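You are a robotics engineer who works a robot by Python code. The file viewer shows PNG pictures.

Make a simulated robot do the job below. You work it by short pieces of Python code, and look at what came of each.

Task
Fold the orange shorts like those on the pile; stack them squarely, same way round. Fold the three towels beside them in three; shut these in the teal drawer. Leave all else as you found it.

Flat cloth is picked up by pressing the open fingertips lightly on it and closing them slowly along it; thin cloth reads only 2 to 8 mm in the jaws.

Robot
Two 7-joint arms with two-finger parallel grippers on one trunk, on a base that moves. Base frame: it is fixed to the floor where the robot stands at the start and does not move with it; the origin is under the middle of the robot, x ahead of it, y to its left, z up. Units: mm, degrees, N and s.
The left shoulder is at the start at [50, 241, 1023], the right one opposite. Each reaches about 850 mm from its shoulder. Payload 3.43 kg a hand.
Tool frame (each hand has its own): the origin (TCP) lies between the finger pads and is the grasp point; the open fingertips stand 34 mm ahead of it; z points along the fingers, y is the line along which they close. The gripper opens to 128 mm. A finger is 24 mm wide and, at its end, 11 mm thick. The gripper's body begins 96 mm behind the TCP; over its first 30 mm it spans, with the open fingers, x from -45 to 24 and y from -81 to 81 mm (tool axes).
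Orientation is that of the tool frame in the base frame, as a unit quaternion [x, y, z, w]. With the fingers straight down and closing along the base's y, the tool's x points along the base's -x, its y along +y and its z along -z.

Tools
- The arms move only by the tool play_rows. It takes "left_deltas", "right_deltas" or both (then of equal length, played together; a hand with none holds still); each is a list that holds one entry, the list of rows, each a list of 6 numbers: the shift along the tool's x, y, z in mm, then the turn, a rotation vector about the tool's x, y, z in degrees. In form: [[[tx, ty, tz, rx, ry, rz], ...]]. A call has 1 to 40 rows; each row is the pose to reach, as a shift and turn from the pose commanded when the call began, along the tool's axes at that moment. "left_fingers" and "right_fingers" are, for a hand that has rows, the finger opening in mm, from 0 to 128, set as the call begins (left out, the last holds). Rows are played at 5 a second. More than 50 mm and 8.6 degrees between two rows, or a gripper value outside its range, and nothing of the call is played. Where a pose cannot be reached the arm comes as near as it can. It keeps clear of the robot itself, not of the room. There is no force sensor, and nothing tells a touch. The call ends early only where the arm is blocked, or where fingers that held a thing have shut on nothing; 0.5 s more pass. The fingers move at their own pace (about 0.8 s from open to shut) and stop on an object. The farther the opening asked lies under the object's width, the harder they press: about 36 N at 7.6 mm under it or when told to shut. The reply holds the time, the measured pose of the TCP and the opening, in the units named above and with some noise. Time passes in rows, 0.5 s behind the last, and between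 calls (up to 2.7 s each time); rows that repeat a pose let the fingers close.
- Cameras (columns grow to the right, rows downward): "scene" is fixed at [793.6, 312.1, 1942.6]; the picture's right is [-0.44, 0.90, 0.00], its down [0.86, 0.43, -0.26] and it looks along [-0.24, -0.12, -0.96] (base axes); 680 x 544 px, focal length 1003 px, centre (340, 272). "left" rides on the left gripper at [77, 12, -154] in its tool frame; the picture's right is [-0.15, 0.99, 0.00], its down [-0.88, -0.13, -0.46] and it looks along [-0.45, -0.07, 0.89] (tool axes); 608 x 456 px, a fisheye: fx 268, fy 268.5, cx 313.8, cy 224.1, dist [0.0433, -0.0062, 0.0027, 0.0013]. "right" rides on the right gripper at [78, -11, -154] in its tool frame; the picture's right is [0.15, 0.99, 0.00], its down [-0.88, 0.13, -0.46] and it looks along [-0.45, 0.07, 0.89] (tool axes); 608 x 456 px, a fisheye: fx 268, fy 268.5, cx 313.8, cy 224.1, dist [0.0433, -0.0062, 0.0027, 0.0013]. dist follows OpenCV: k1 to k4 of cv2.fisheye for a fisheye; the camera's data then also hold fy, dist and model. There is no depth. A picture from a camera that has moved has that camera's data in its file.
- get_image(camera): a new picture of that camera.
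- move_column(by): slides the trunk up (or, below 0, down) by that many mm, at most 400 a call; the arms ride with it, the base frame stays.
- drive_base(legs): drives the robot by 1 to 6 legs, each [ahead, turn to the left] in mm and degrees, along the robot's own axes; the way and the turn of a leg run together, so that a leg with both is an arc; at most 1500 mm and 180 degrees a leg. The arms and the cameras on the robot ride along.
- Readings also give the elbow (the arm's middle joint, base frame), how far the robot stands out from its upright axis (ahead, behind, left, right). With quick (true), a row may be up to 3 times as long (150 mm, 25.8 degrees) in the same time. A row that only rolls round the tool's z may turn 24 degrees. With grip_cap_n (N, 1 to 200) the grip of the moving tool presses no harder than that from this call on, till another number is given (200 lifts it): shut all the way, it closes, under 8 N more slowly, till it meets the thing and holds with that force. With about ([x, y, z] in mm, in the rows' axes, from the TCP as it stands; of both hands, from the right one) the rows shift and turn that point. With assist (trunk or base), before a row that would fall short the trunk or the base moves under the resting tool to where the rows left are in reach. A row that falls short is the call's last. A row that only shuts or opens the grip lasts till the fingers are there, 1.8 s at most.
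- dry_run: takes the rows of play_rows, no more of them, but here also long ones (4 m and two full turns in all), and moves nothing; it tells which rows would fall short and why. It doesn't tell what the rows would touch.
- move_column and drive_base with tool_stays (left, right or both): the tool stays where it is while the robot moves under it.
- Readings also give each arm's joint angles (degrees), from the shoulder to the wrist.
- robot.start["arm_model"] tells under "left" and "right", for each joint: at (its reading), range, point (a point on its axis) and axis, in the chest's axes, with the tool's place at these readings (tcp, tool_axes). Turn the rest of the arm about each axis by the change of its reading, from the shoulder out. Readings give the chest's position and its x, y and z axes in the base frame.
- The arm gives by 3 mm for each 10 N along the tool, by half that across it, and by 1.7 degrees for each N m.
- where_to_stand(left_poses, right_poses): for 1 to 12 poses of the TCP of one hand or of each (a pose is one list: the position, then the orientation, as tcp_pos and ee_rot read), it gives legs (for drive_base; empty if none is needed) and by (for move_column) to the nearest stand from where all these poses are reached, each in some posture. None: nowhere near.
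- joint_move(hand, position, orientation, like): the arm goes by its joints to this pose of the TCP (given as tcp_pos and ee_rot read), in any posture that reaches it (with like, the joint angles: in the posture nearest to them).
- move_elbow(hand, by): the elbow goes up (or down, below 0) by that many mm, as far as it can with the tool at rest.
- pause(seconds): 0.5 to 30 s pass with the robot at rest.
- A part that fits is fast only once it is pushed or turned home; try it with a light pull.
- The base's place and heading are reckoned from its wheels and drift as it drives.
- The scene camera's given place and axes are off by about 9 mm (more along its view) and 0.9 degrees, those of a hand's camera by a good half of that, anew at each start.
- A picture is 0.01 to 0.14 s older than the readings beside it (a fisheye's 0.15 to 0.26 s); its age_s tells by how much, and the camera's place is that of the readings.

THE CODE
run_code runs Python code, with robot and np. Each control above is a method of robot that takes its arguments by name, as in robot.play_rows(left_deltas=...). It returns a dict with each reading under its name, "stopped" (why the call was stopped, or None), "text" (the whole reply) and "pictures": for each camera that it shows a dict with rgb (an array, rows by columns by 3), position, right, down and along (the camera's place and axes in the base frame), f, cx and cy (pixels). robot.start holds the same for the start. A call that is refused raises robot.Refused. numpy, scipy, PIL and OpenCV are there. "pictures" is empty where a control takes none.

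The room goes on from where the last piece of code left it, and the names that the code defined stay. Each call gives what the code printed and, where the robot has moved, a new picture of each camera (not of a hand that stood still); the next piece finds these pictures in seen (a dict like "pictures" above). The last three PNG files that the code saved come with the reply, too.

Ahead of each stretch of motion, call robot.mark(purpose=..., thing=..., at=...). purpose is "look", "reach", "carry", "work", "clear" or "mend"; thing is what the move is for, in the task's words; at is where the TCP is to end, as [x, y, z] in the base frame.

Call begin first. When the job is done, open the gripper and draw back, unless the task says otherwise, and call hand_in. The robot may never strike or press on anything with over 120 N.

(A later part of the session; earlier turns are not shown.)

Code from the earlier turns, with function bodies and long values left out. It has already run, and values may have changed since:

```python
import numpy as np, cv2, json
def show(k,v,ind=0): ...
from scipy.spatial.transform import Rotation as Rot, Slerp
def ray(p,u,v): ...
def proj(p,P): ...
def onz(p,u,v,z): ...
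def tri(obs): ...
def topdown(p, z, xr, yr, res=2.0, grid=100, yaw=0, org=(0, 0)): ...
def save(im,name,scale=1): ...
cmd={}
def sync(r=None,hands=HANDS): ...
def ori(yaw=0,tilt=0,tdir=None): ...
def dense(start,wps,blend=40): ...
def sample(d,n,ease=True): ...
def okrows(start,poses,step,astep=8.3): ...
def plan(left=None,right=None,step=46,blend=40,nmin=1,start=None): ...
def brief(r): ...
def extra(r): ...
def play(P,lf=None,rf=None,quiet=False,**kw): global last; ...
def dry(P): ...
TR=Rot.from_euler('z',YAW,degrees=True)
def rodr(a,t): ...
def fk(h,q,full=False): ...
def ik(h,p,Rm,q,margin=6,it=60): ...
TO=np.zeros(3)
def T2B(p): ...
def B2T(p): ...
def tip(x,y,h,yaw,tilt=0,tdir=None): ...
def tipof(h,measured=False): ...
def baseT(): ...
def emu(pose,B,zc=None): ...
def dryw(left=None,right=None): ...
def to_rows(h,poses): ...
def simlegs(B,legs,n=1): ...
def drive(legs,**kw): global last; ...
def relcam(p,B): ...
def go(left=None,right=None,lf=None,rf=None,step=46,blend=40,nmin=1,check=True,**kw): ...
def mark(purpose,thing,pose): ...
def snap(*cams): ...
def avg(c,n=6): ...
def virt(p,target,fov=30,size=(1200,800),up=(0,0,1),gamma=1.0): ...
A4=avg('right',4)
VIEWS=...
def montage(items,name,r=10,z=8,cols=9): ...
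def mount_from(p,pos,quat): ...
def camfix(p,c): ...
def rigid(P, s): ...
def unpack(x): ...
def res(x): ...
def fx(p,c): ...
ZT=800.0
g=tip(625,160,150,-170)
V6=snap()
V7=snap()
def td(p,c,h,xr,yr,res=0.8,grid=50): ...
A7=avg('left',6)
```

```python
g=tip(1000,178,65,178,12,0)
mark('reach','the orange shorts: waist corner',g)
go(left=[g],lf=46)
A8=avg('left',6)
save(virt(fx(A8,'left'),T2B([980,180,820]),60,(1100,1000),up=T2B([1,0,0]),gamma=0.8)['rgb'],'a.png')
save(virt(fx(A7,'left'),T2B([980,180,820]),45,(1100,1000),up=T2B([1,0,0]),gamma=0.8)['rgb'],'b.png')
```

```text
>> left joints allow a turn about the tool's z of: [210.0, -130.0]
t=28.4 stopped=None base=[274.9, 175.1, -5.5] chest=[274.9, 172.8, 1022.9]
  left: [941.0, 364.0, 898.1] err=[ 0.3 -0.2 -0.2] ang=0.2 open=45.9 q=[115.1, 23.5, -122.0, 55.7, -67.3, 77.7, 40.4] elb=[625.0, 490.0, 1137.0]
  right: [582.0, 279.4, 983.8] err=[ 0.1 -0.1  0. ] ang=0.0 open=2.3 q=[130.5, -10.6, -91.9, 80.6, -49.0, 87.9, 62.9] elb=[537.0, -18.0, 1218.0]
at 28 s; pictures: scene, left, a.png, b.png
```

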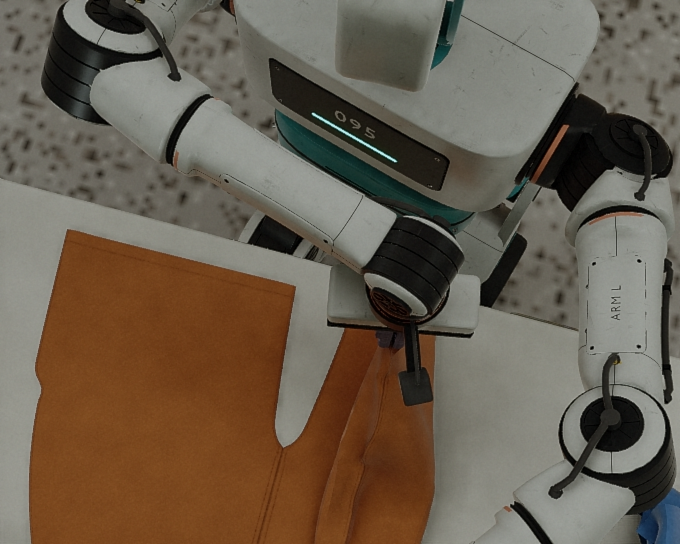

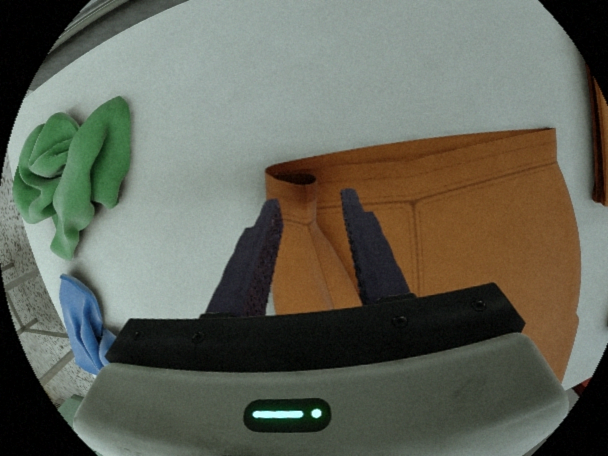

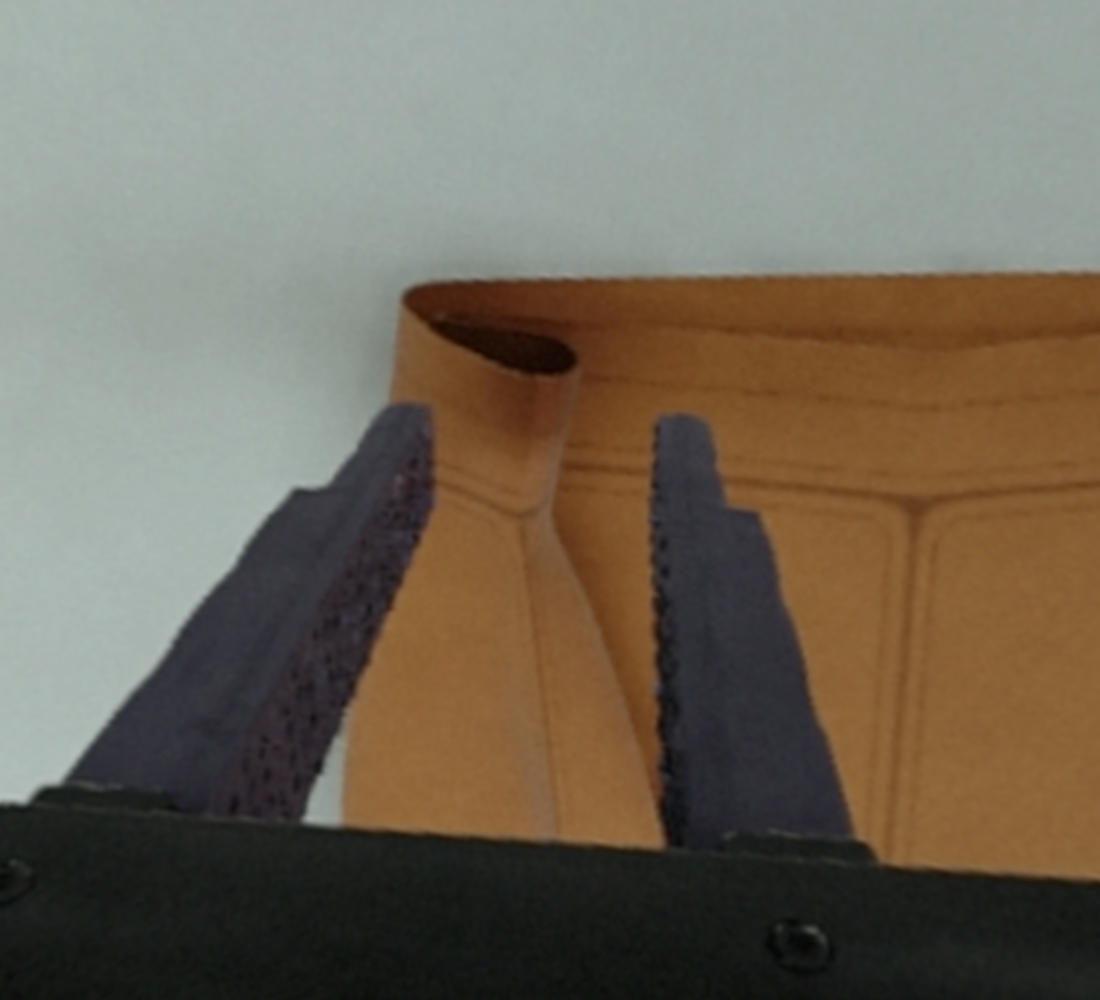

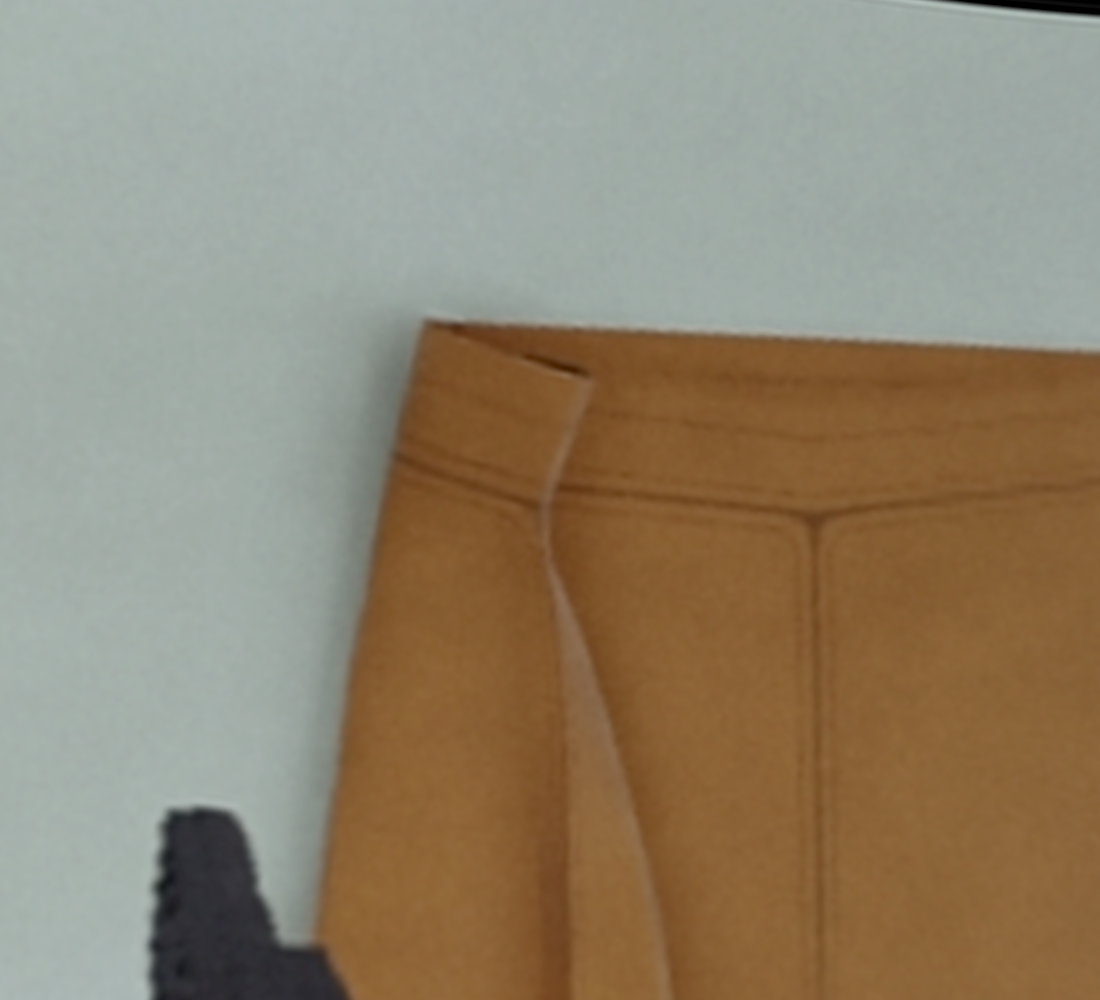

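```python
va=virt(fx(A8,'left'),T2B([980,180,820]),60,(1100,1000),up=T2B([1,0,0])); vb=virt(fx(A7,'left'),T2B([980,180,820]),45,(1100,1000),up=T2B([1,0,0]))
def triT(*obs):
    X,e=tri(obs); return B2T(X)-[0,0,ZT],e
for k,a,b in [('T',(912,500),(816,517)),('loop right',(574,370),(592,378)),('roll',(403,298),(427,320)),('seam junction',(525,515),(542,510)),('side seam top',(533,376),(582,377))]:
    print(k,*triT((va,*a),(vb,*b)))
print(triT((fx(A8,'left'),555.5,127.5),(fx(A7,'left'),553.5,68.5)))
```

```text
T [977.1  80.8   3.1] [1.0, 1.0]
loop right [1015.4  172.8   36.4] [0.4, 0.4]
roll [1032.4  217.9   19.3] [0.1, 0.1]
seam junction [977.2 185.5  27.9] [0.7, 0.7]
side seam top [1014.5  181.    49.4] [1.3, 1.3]
(array([1040. , -122.5,    2.7]), [0.4, 0.4])
at 28 s; pictures: none, as the robot has not moved
```

```python
g=tip(999,184,16,176,14,5)
mark('reach','the orange shorts: waist corner',g)
go(left=[g],step=20,quiet=True)
r=play({'left':[g]*4},lf=0,grip_cap_n=30)
A9=avg('left',3)
save(virt(fx(A9,'left'),T2B([990,180,820]),60,(1100,900),up=T2B([1,0,0]),gamma=0.8)['rgb'],'a.png')
```

```text
>> left joints allow a turn about the tool's z of: [210.0, -130.0]
  >> left joints allow a turn about the tool's z of: [210.0, -130.0]
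t=31.7 stopped=None base=[274.9, 175.1, -5.5] chest=[274.8, 172.8, 1022.2]
  left: [937.6, 368.9, 849.6] err=[-0.  -0.1  0.6] ang=0.2 open=3.0 q=[113.8, 25.4, -126.4, 63.1, -70.1, 69.8, 43.3] elb=[625.0, 500.0, 1127.0]
  right: [582.0, 279.4, 983.8] err=[ 0.1 -0.1  0. ] ang=0.0 open=2.5 q=[130.6, -10.6, -91.8, 80.5, -48.9, 88.0, 62.8] elb=[537.0, -18.0, 1217.0]
at 32 s; pictures: scene, left, a.png
```

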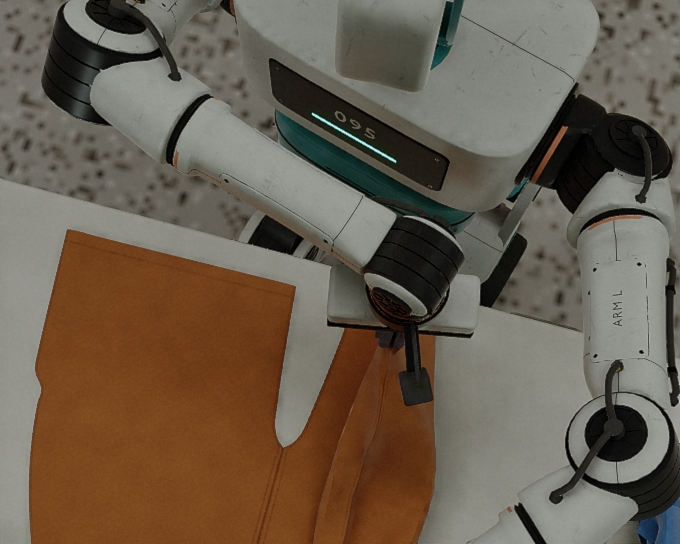

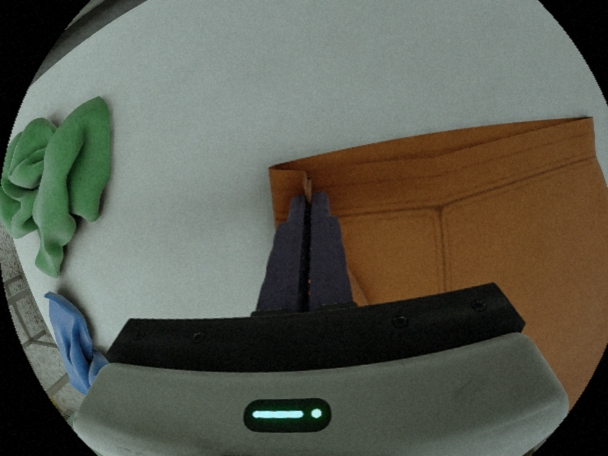

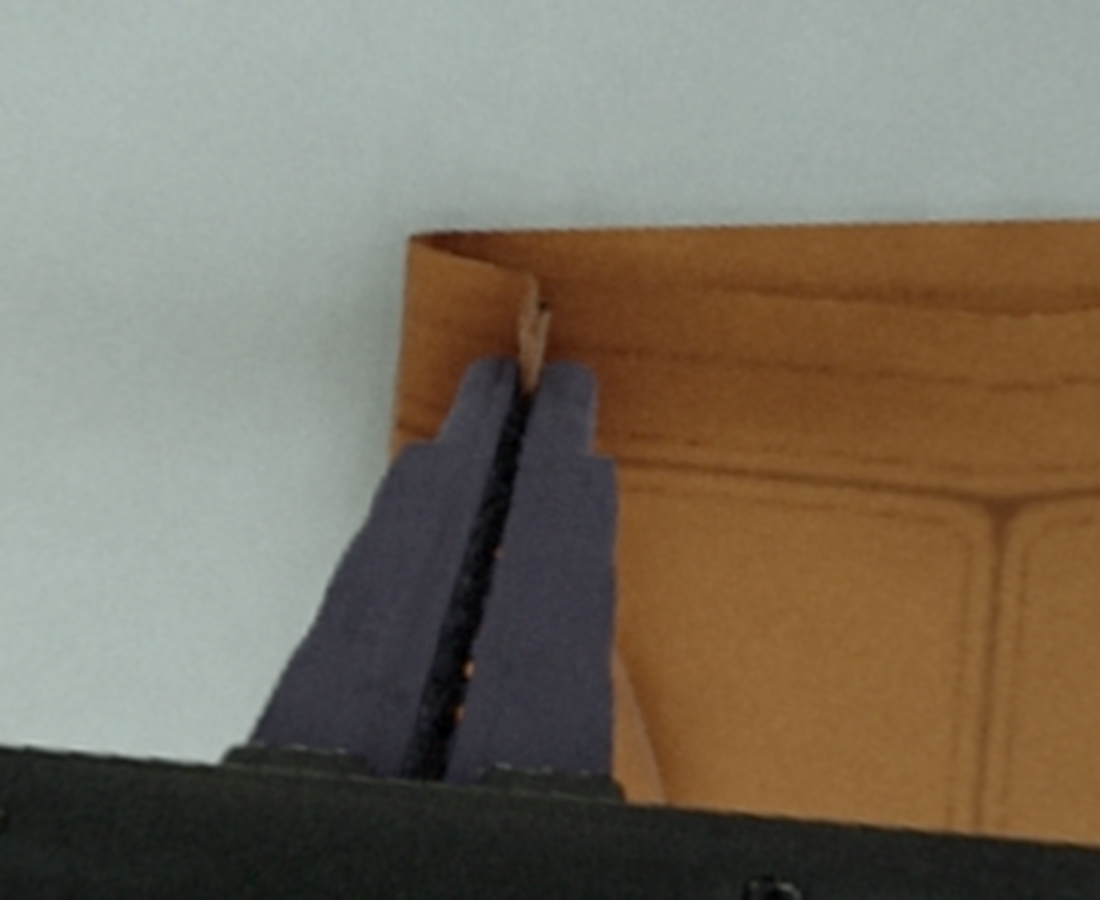

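```python
def arc(x0,x1,yc,r,rh,angs,h0=0):
    return [(x0+(x1-x0)*i/(len(angs)-1),yc+r*np.cos(np.radians(a)),h0+rh*np.sin(np.radians(a))) for i,a in enumerate(angs)]
def sync_path(keysL,keysR,n):
    """both hands through their key poses in step (splines over a shared time)"""
    from scipy.interpolate import CubicSpline, PchipInterpolator
    out={}
    t=np.arange(1,n+1)/n; a=min(0.3,2.0/n); v=1/(1-a)
    t=np.where(t<a,v*t*t/(2*a),np.where(t>1-a,1-v*(1-t)**2/(2*a),v*(t-a/2)))
    K={h:[cmd[h]]+list(k) for h,k in (('left',keysL),('right',keysR)) if k is not None}
    m=len(next(iter(K.values())))
    seg=[max(max(np.linalg.norm(k[i+1][0]-k[i][0]),5.5*np.degrees((k[i][1].inv()*k[i+1][1]).magnitude()),1e-2) for k in K.values()) for i in range(m-1)]
    s=np.r_[0,np.cumsum(seg)]; s/=s[-1]; t=np.clip(t,0,1)
    for h,k in K.items():
        P=PchipInterpolator(s,np.array([p for p,_ in k]))(t); R=Slerp(s,Rot.concatenate([r for _,r in k]))(t)
        out[h]=[(P[i],R[i]) for i in range(n)]
    return out
def plan2(keysL=None,keysR=None,step=46,nmin=2):
    n=nmin
    while True:
        P=sync_path(keysL,keysR,n)
        if all(okrows(cmd[h],P[h],step) for h in P): return P
        n+=1
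def chk(P):
    n=len(next(iter(P.values())))
    idx=list(range(n)) if n<=40 else sorted(set(np.linspace(0,n-1,40).round().astype(int)))
    r=robot.dry_run(**{h+'_deltas':[to_rows(h,[P[h][i] for i in idx])] for h in P})
    ok='every row is in reach' in r['text']
    if not ok: print(r['text'])
    return ok
def go2(left=None,right=None,lf=None,rf=None,step=46,nmin=2,hold=0,**kw):
    P=plan2(left,right,step,nmin)
    for h in P: P[h]=P[h]+[P[h][-1]]*hold
    if not chk(P): raise RuntimeError('dry run failed')
    return play(P,lf,rf,**kw)
KL=[tip(1008,150,95,176,20,0),tip(1015,80,155,175,28,-12),tip(1017,0,135,174,31,-22),tip(1018,-58,80,173,32,-29),tip(1018,-88,25,172,32,-33)]
KR=[tip(612,135,215,-175),tip(605,75,245,-185),tip(603,-45,208,-200,10,47),tip(601,-135,125,-212,20,47),tip(600,-180,30,-221,28,47)]
mark('work','the orange shorts: fold leg on leg',KR[-1])
go2(KL,KR,step=30,grip_cap_n=60)
V10=snap()
save(td(V10['left'],'left',5,(520,1150),(-350,250),0.65),'a.png')
save(td(V10['right'],'right',5,(500,900),(-350,250),0.65),'b.png')
```

```text
>> left joints allow a turn about the tool's z of: [220.0, -130.0]
  >> right joints allow a turn about the tool's z of: [90.0, -250.0]
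t=36.7 stopped=None base=[274.9, 175.1, -5.5] chest=[274.9, 172.7, 1023.1]
  left: [999.3, 114.2, 853.8] err=[-0.1 -0.4 -0. ] ang=0.4 open=3.0 q=[101.8, -2.9, -116.5, 37.7, -74.4, 53.8, 49.4] elb=[647.0, 346.0, 1077.0]
  right: [615.5, -75.4, 859.8] err=[ 0.6  0.3 -0.2] ang=0.6 open=2.3 q=[118.1, 79.1, -109.5, 133.6, -75.7, 65.3, 77.1] elb=[344.0, -378.0, 1053.0]
at 37 s; pictures: scene, right, left, a.png, b.png
```

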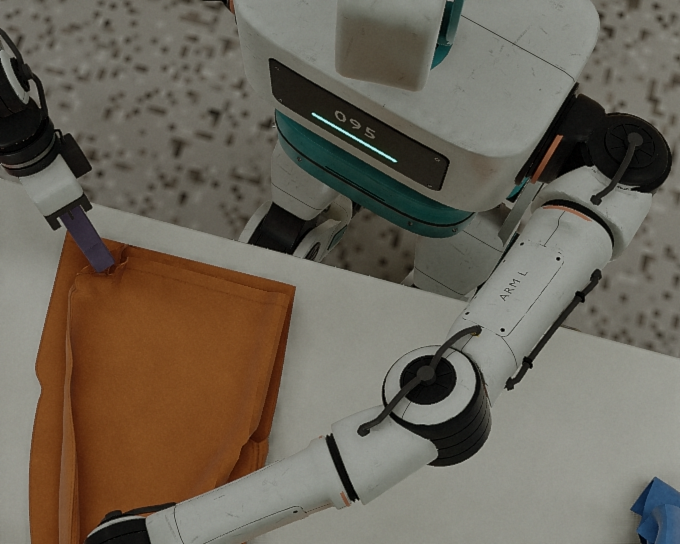

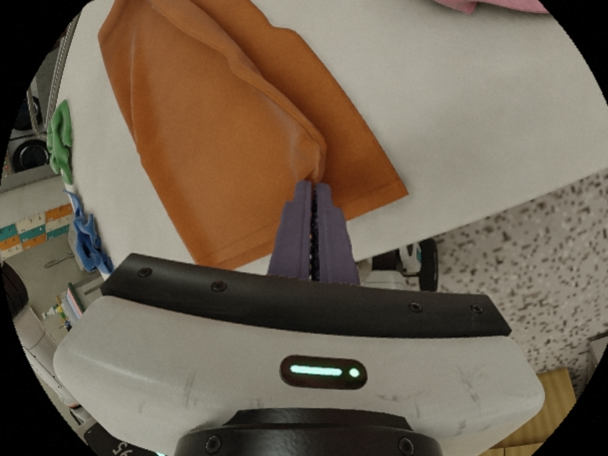

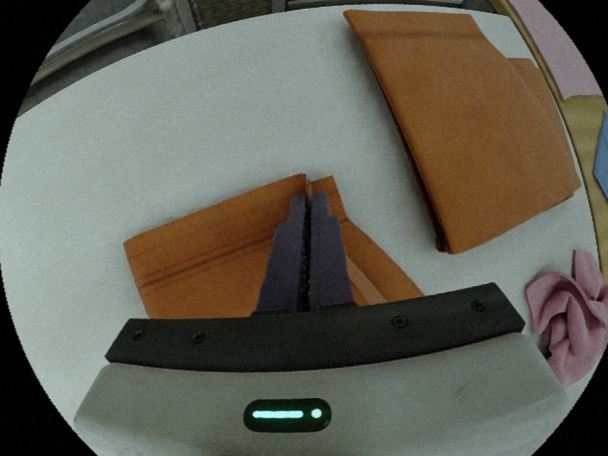

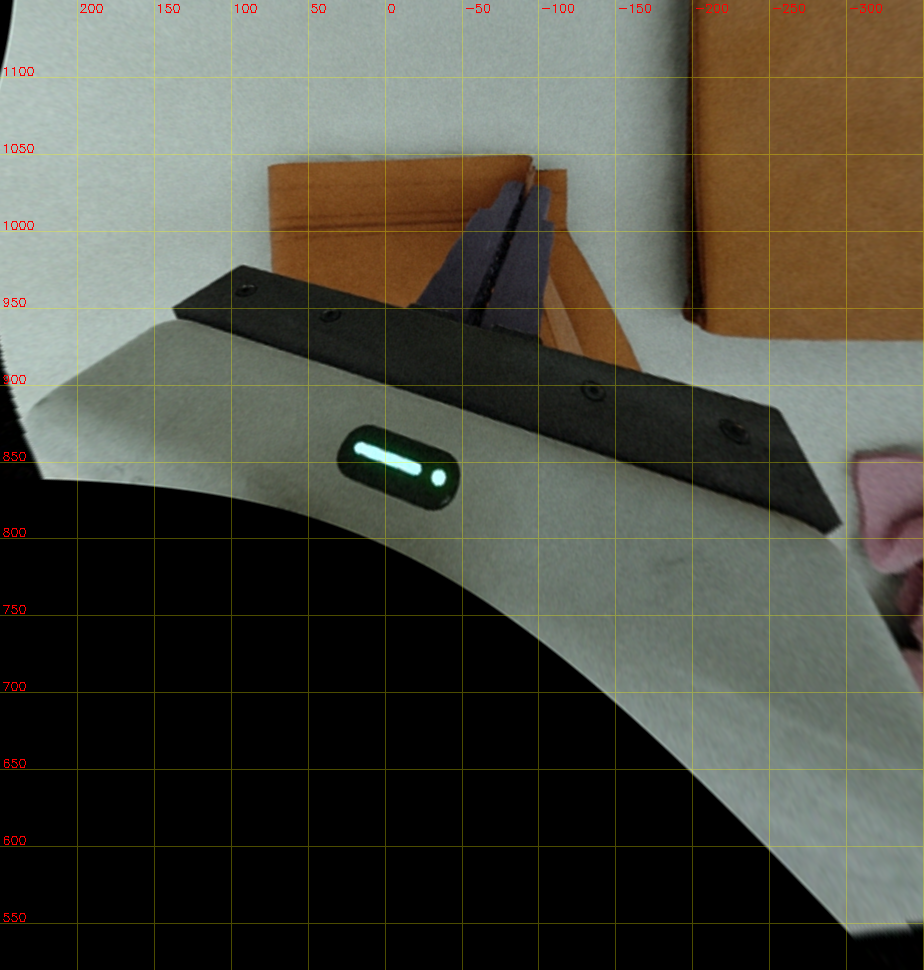

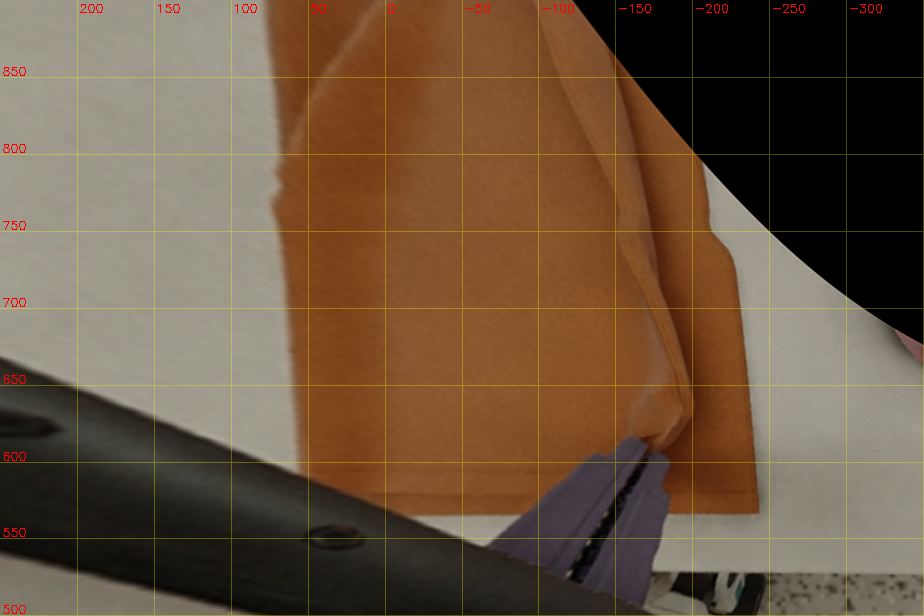

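```python
S10=avg('scene',4)
save(S10['rgb'][200:544,0:340],'a.png',3.2)
save(td(S10,'scene',5,(520,950),(-350,250),0.55),'b.png')
```

```text
at 37 s; pictures: a.png, b.png
```

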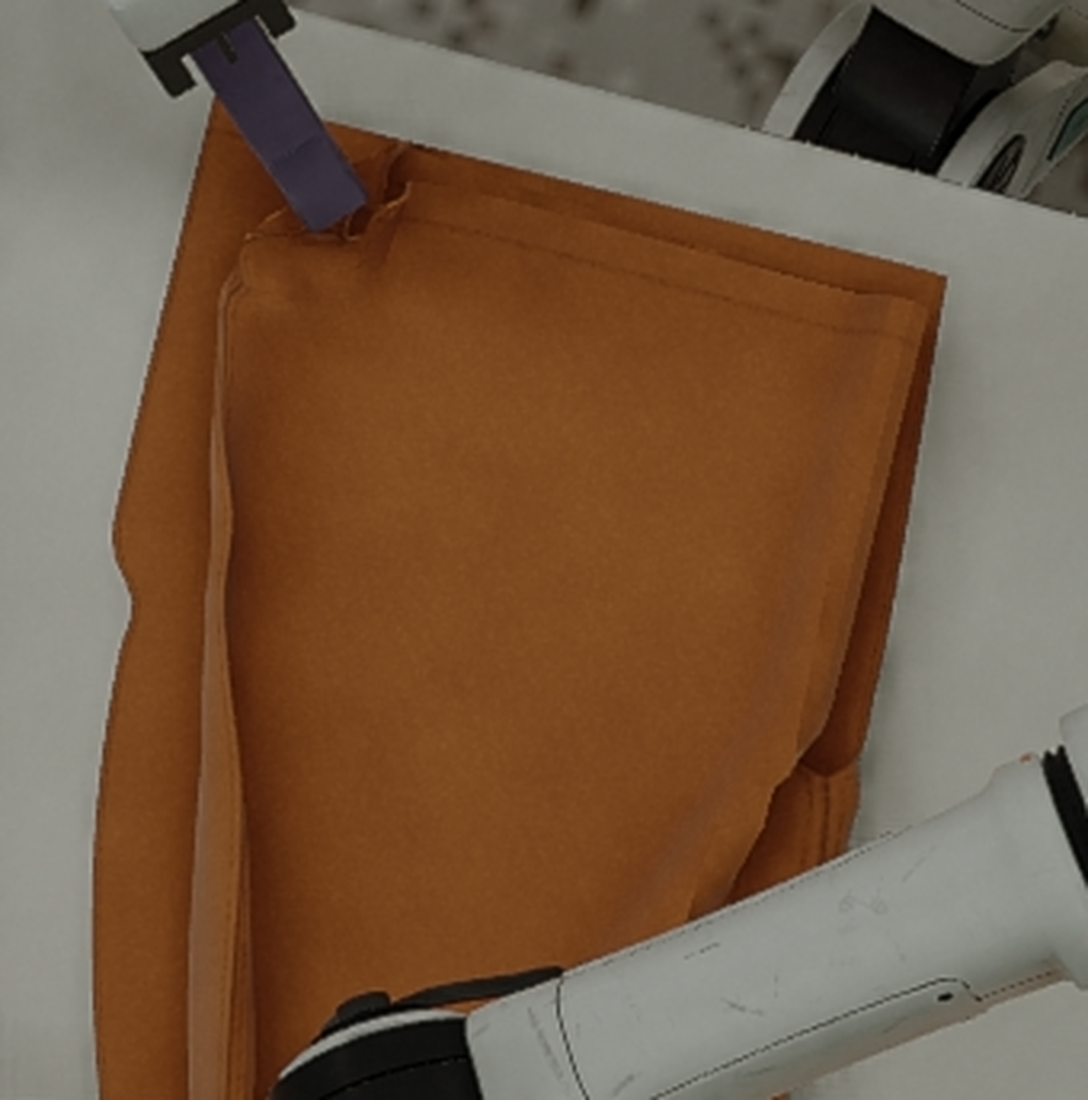

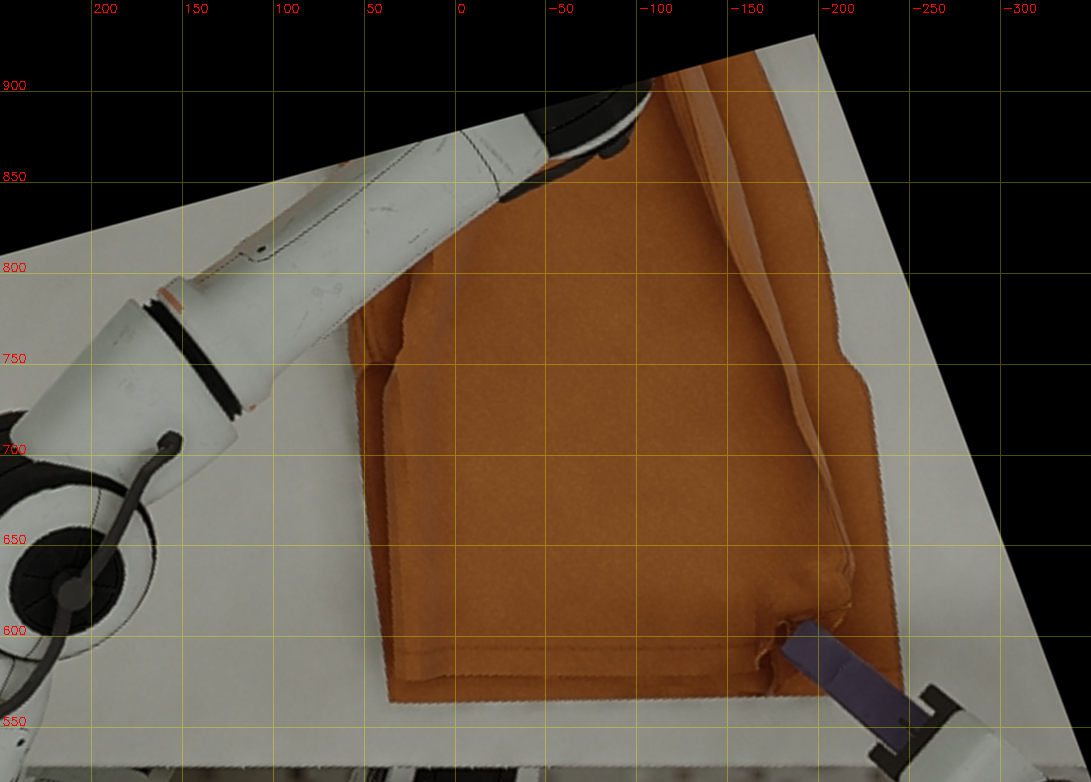

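```python
gl=tip(1013,-99,12,172,32,-33); gr=tip(590,-193,19,-223,30,47)
mark('work','the orange shorts: fold leg on leg',gr)
go2([gl],[gr],step=10,quiet=True)
mark('clear','the orange shorts',tip(570,-230,130,-200,15,47))
play({'left':[gl]*2,'right':[gr]*2},lf=50,rf=36,quiet=True)
go2([tip(1000,-105,50,172,32,-33),tip(900,-20,210,176,25,-10)],[tip(575,-212,50,-223,30,47),tip(640,-270,210,-190,22,20)],lf=70,rf=70,step=40)
V11=snap()
save(td(V11['left'],'left',8,(520,1300),(-550,250),0.75),'a.png')
save(td(V11['right'],'right',8,(500,1300),(-550,250),0.75),'b.png')
```

```text
>> left joints allow a turn about the tool's z of: [220.0, -120.0]
  >> right joints allow a turn about the tool's z of: [90.0, -240.0]
  >> left joints allow a turn about the tool's z of: [220.0, -120.0]
  >> right joints allow a turn about the tool's z of: [90.0, -240.0]
  >> left joints allow a turn about the tool's z of: [230.0, -120.0]
  >> right joints allow a turn about the tool's z of: [130.0, -210.0]
t=42.6 stopped=None base=[274.9, 175.1, -5.5] chest=[274.8, 172.8, 1023.6]
  left: [873.0, 152.0, 1041.3] err=[0.1 0.2 0.5] ang=0.1 open=69.5 q=[130.3, 3.4, -114.9, 59.8, -65.9, 80.3, 62.6] elb=[589.0, 385.0, 1218.0]
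  right: [668.9, -149.6, 1041.1] err=[ 0.1 -0.1 -0.4] ang=0.1 open=70.5 q=[133.1, 66.0, -96.1, 107.1, -65.8, 94.3, 39.3] elb=[382.0, -356.1, 1120.0]
at 43 s; pictures: scene, right, left, a.png, b.png
```

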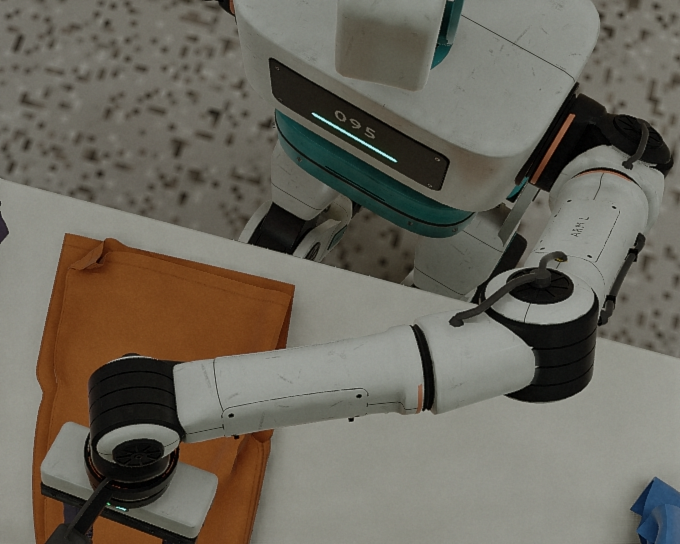

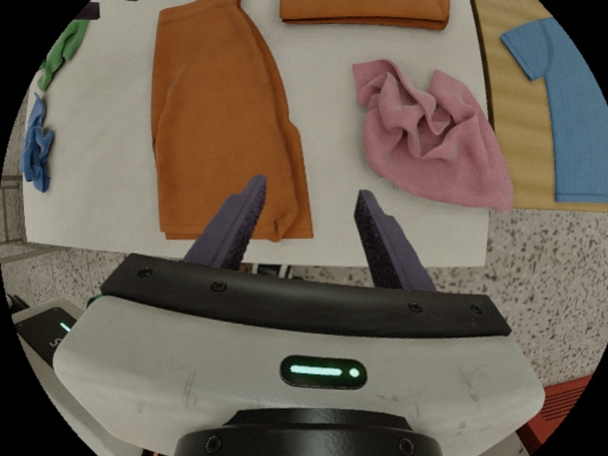

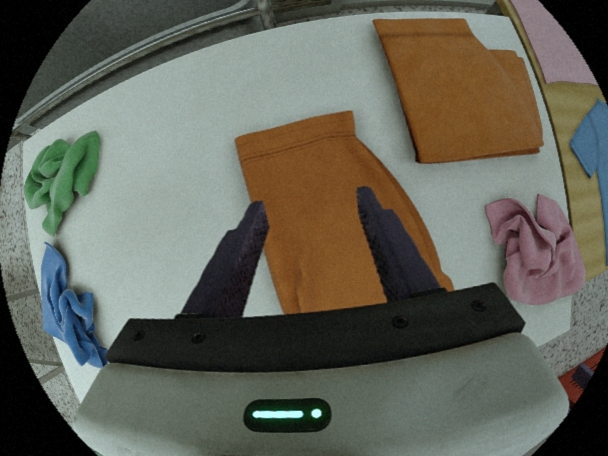

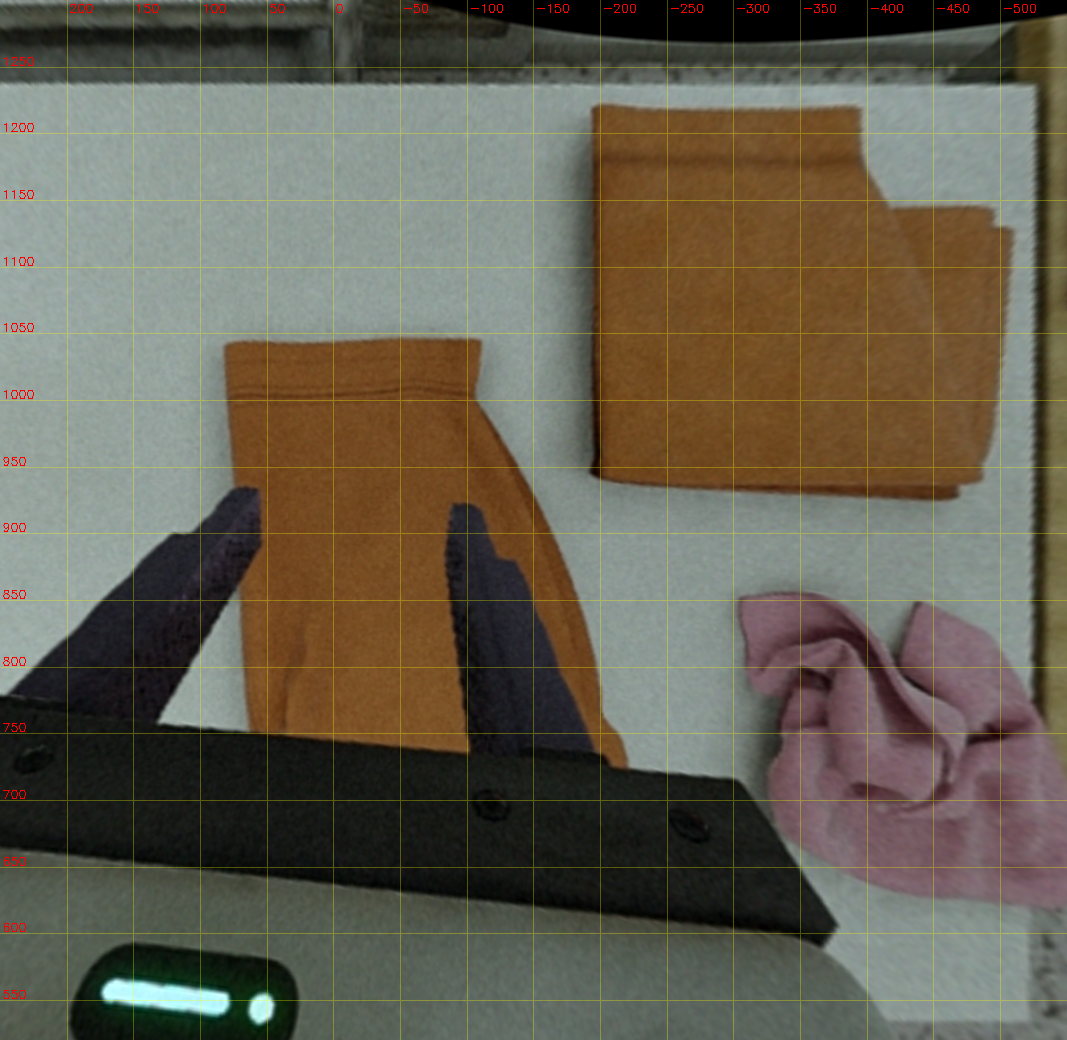

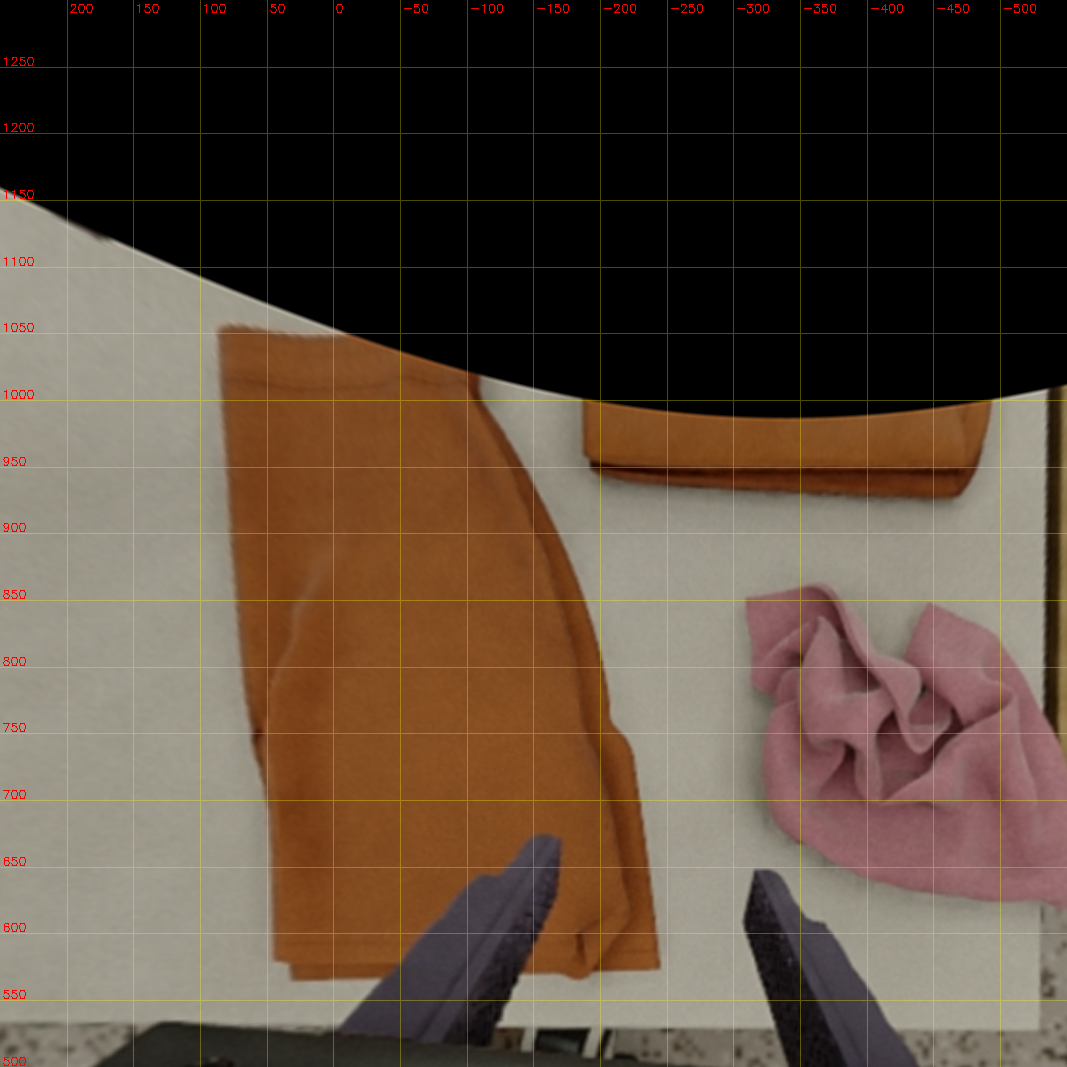

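```python
S11=avg('scene',6); R11=avg('right',6); L11=avg('left',6)
save(virt(fx(S11,'scene'),T2B([600,-190,810]),9,(900,900),up=T2B([1,0,0]),gamma=0.7)['rgb'],'a.png')
save(virt(fx(R11,'right'),T2B([600,-190,810]),24,(900,900),up=T2B([1,0,0]),gamma=0.8)['rgb'],'b.png')
```

```text
at 43 s; pictures: a.png, b.png
```

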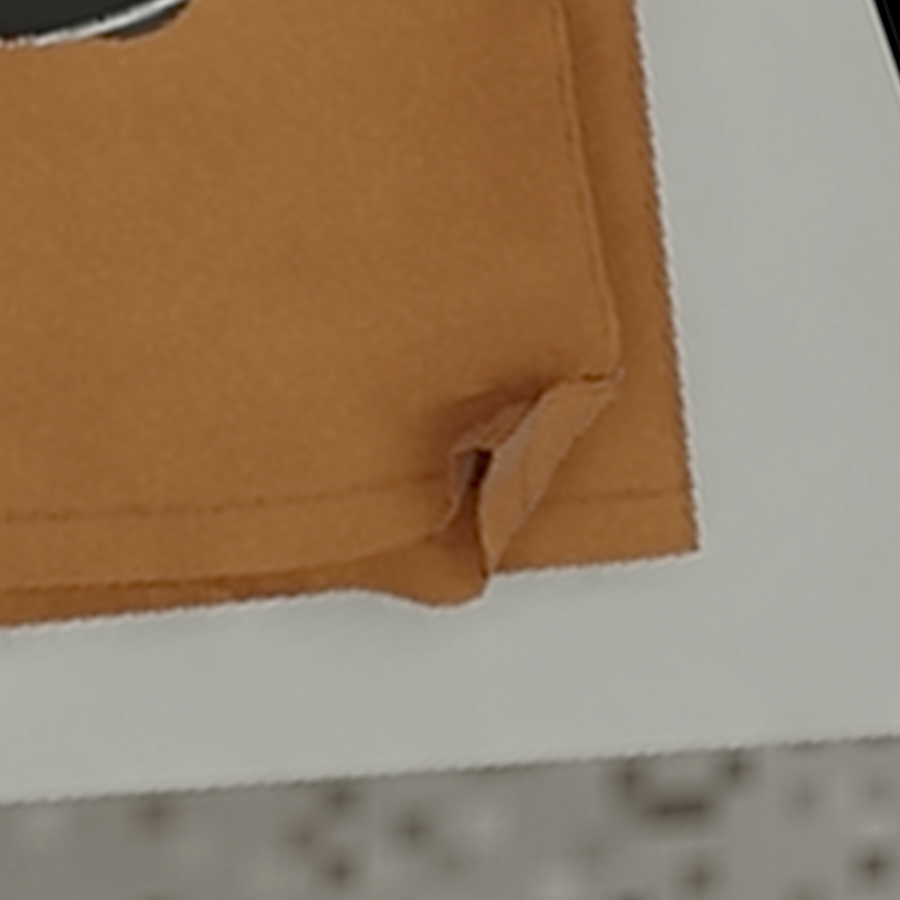

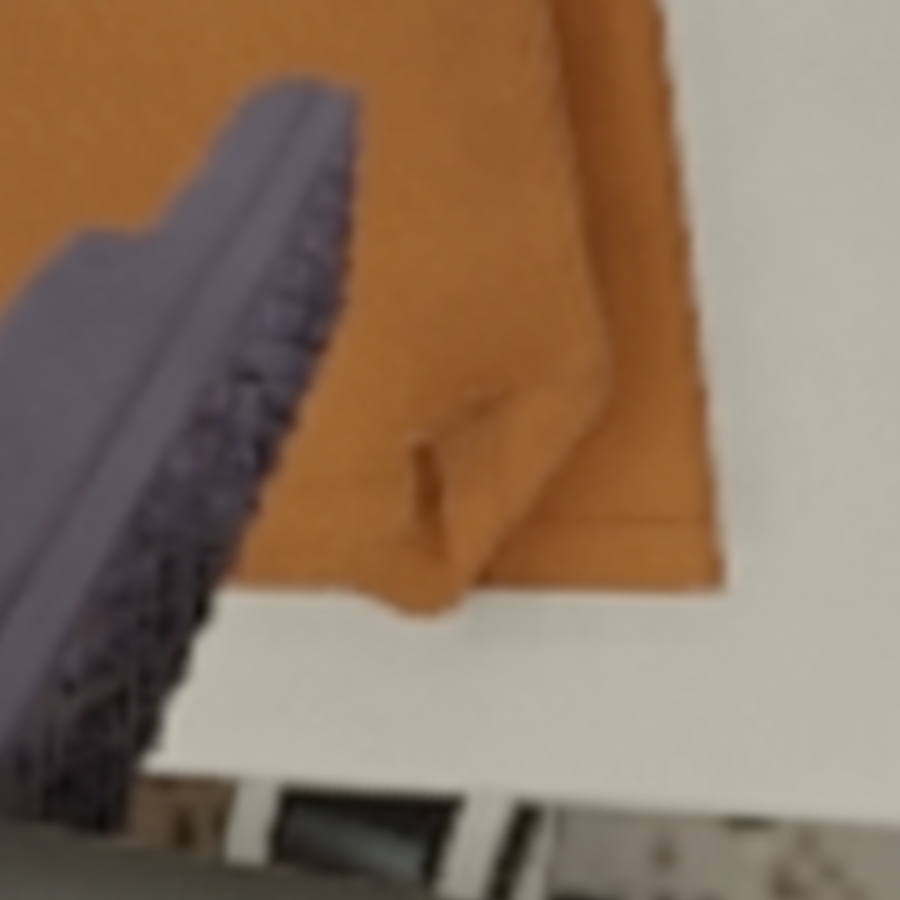

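```python
VIEWS.update({'L7':(A7,'left',2),'R7':(V7['right'],'right',2),'L8':(A8,'left',2),'L10':(V10['left'],'left',2),'R10':(V10['right'],'right',2),'L11':(L11,'left',2),'R11':(R11,'right',2),'sc11':(S11,'scene',0),'R6':(V6['right'],'right',1),'sc7':(V7['scene'],'scene',0)})
NEW={'tabNR':{'R6':(565,294),'R7':(560,299),'R11':(486,267),'L11':(570,329),'R10':(0,0)},
'tabNL':{'R6':(28,144),'R7':(29,137),'R11':(25,242)},
'tabFL':{'L7':(98,60),'L2':(245,232),'L11':(20,150)},
'tabFR':{'R2':(56,80),'L10':(508,16),'L11':(510,17),'R3':(291,211)},
'pinkC':{'R11':(352,64),'L11':(485,207),'L10':(525,287)},
'pinkD':{'R11':(436,69),'L11':(539,193),'L10':(575,250),'R1':(297,175)},
'blueN':{'R6':(95,70),'R7':(101,65),'R11':(44,192),'L11':(101,368)},
'hemRR2':{'R6':(507,260),'R7':(508,263),'sc7':(68,230),'L7':(586,289)},
'hemRL2':{'R6':(374,219),'R7':(379,221),'sc7':(295,286)},
'crotch2':{'R6':(400,85),'R7':(407,88),'sc7':(284,447),'L7':(481,247)},
'hemRR3':{'R11':(313,237),'sc11':(65,234)},
'pileFL':{'R2':(148,104),'L10':(343,11),'L11':(373,19),'R1':(383,250)},
'pileFR':{'R2':(89,86),'L10':(471,14),'L11':(466,19),'R1':(332,252),'R3':(323,220)},
'pileHem':{'R2':(62,55),'L10':(533,59),'L11':(514,51),'R1':(302,241)}}
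del NEW['tabNR']['R10']
it=[(k+' '+v,VIEWS[v][0]['rgb'],uv) for k,o in NEW.items() for v,uv in o.items()]
FT2=[('right',A4,44.2,[(283,179),(342,188)]),('right',R11,70.5,[(266,176),(358,191)]),('left',A7,59.9,[(269,200),(350,189)]),('left',A8,45.9,[(278,199),(341,190)])]
for h,p,o,uvs in FT2: it+=[(f'{h}{o}',p['rgb'],uv) for uv in uvs]
montage(it,'a.png')
```

```text
at 43 s; pictures: a.png
```

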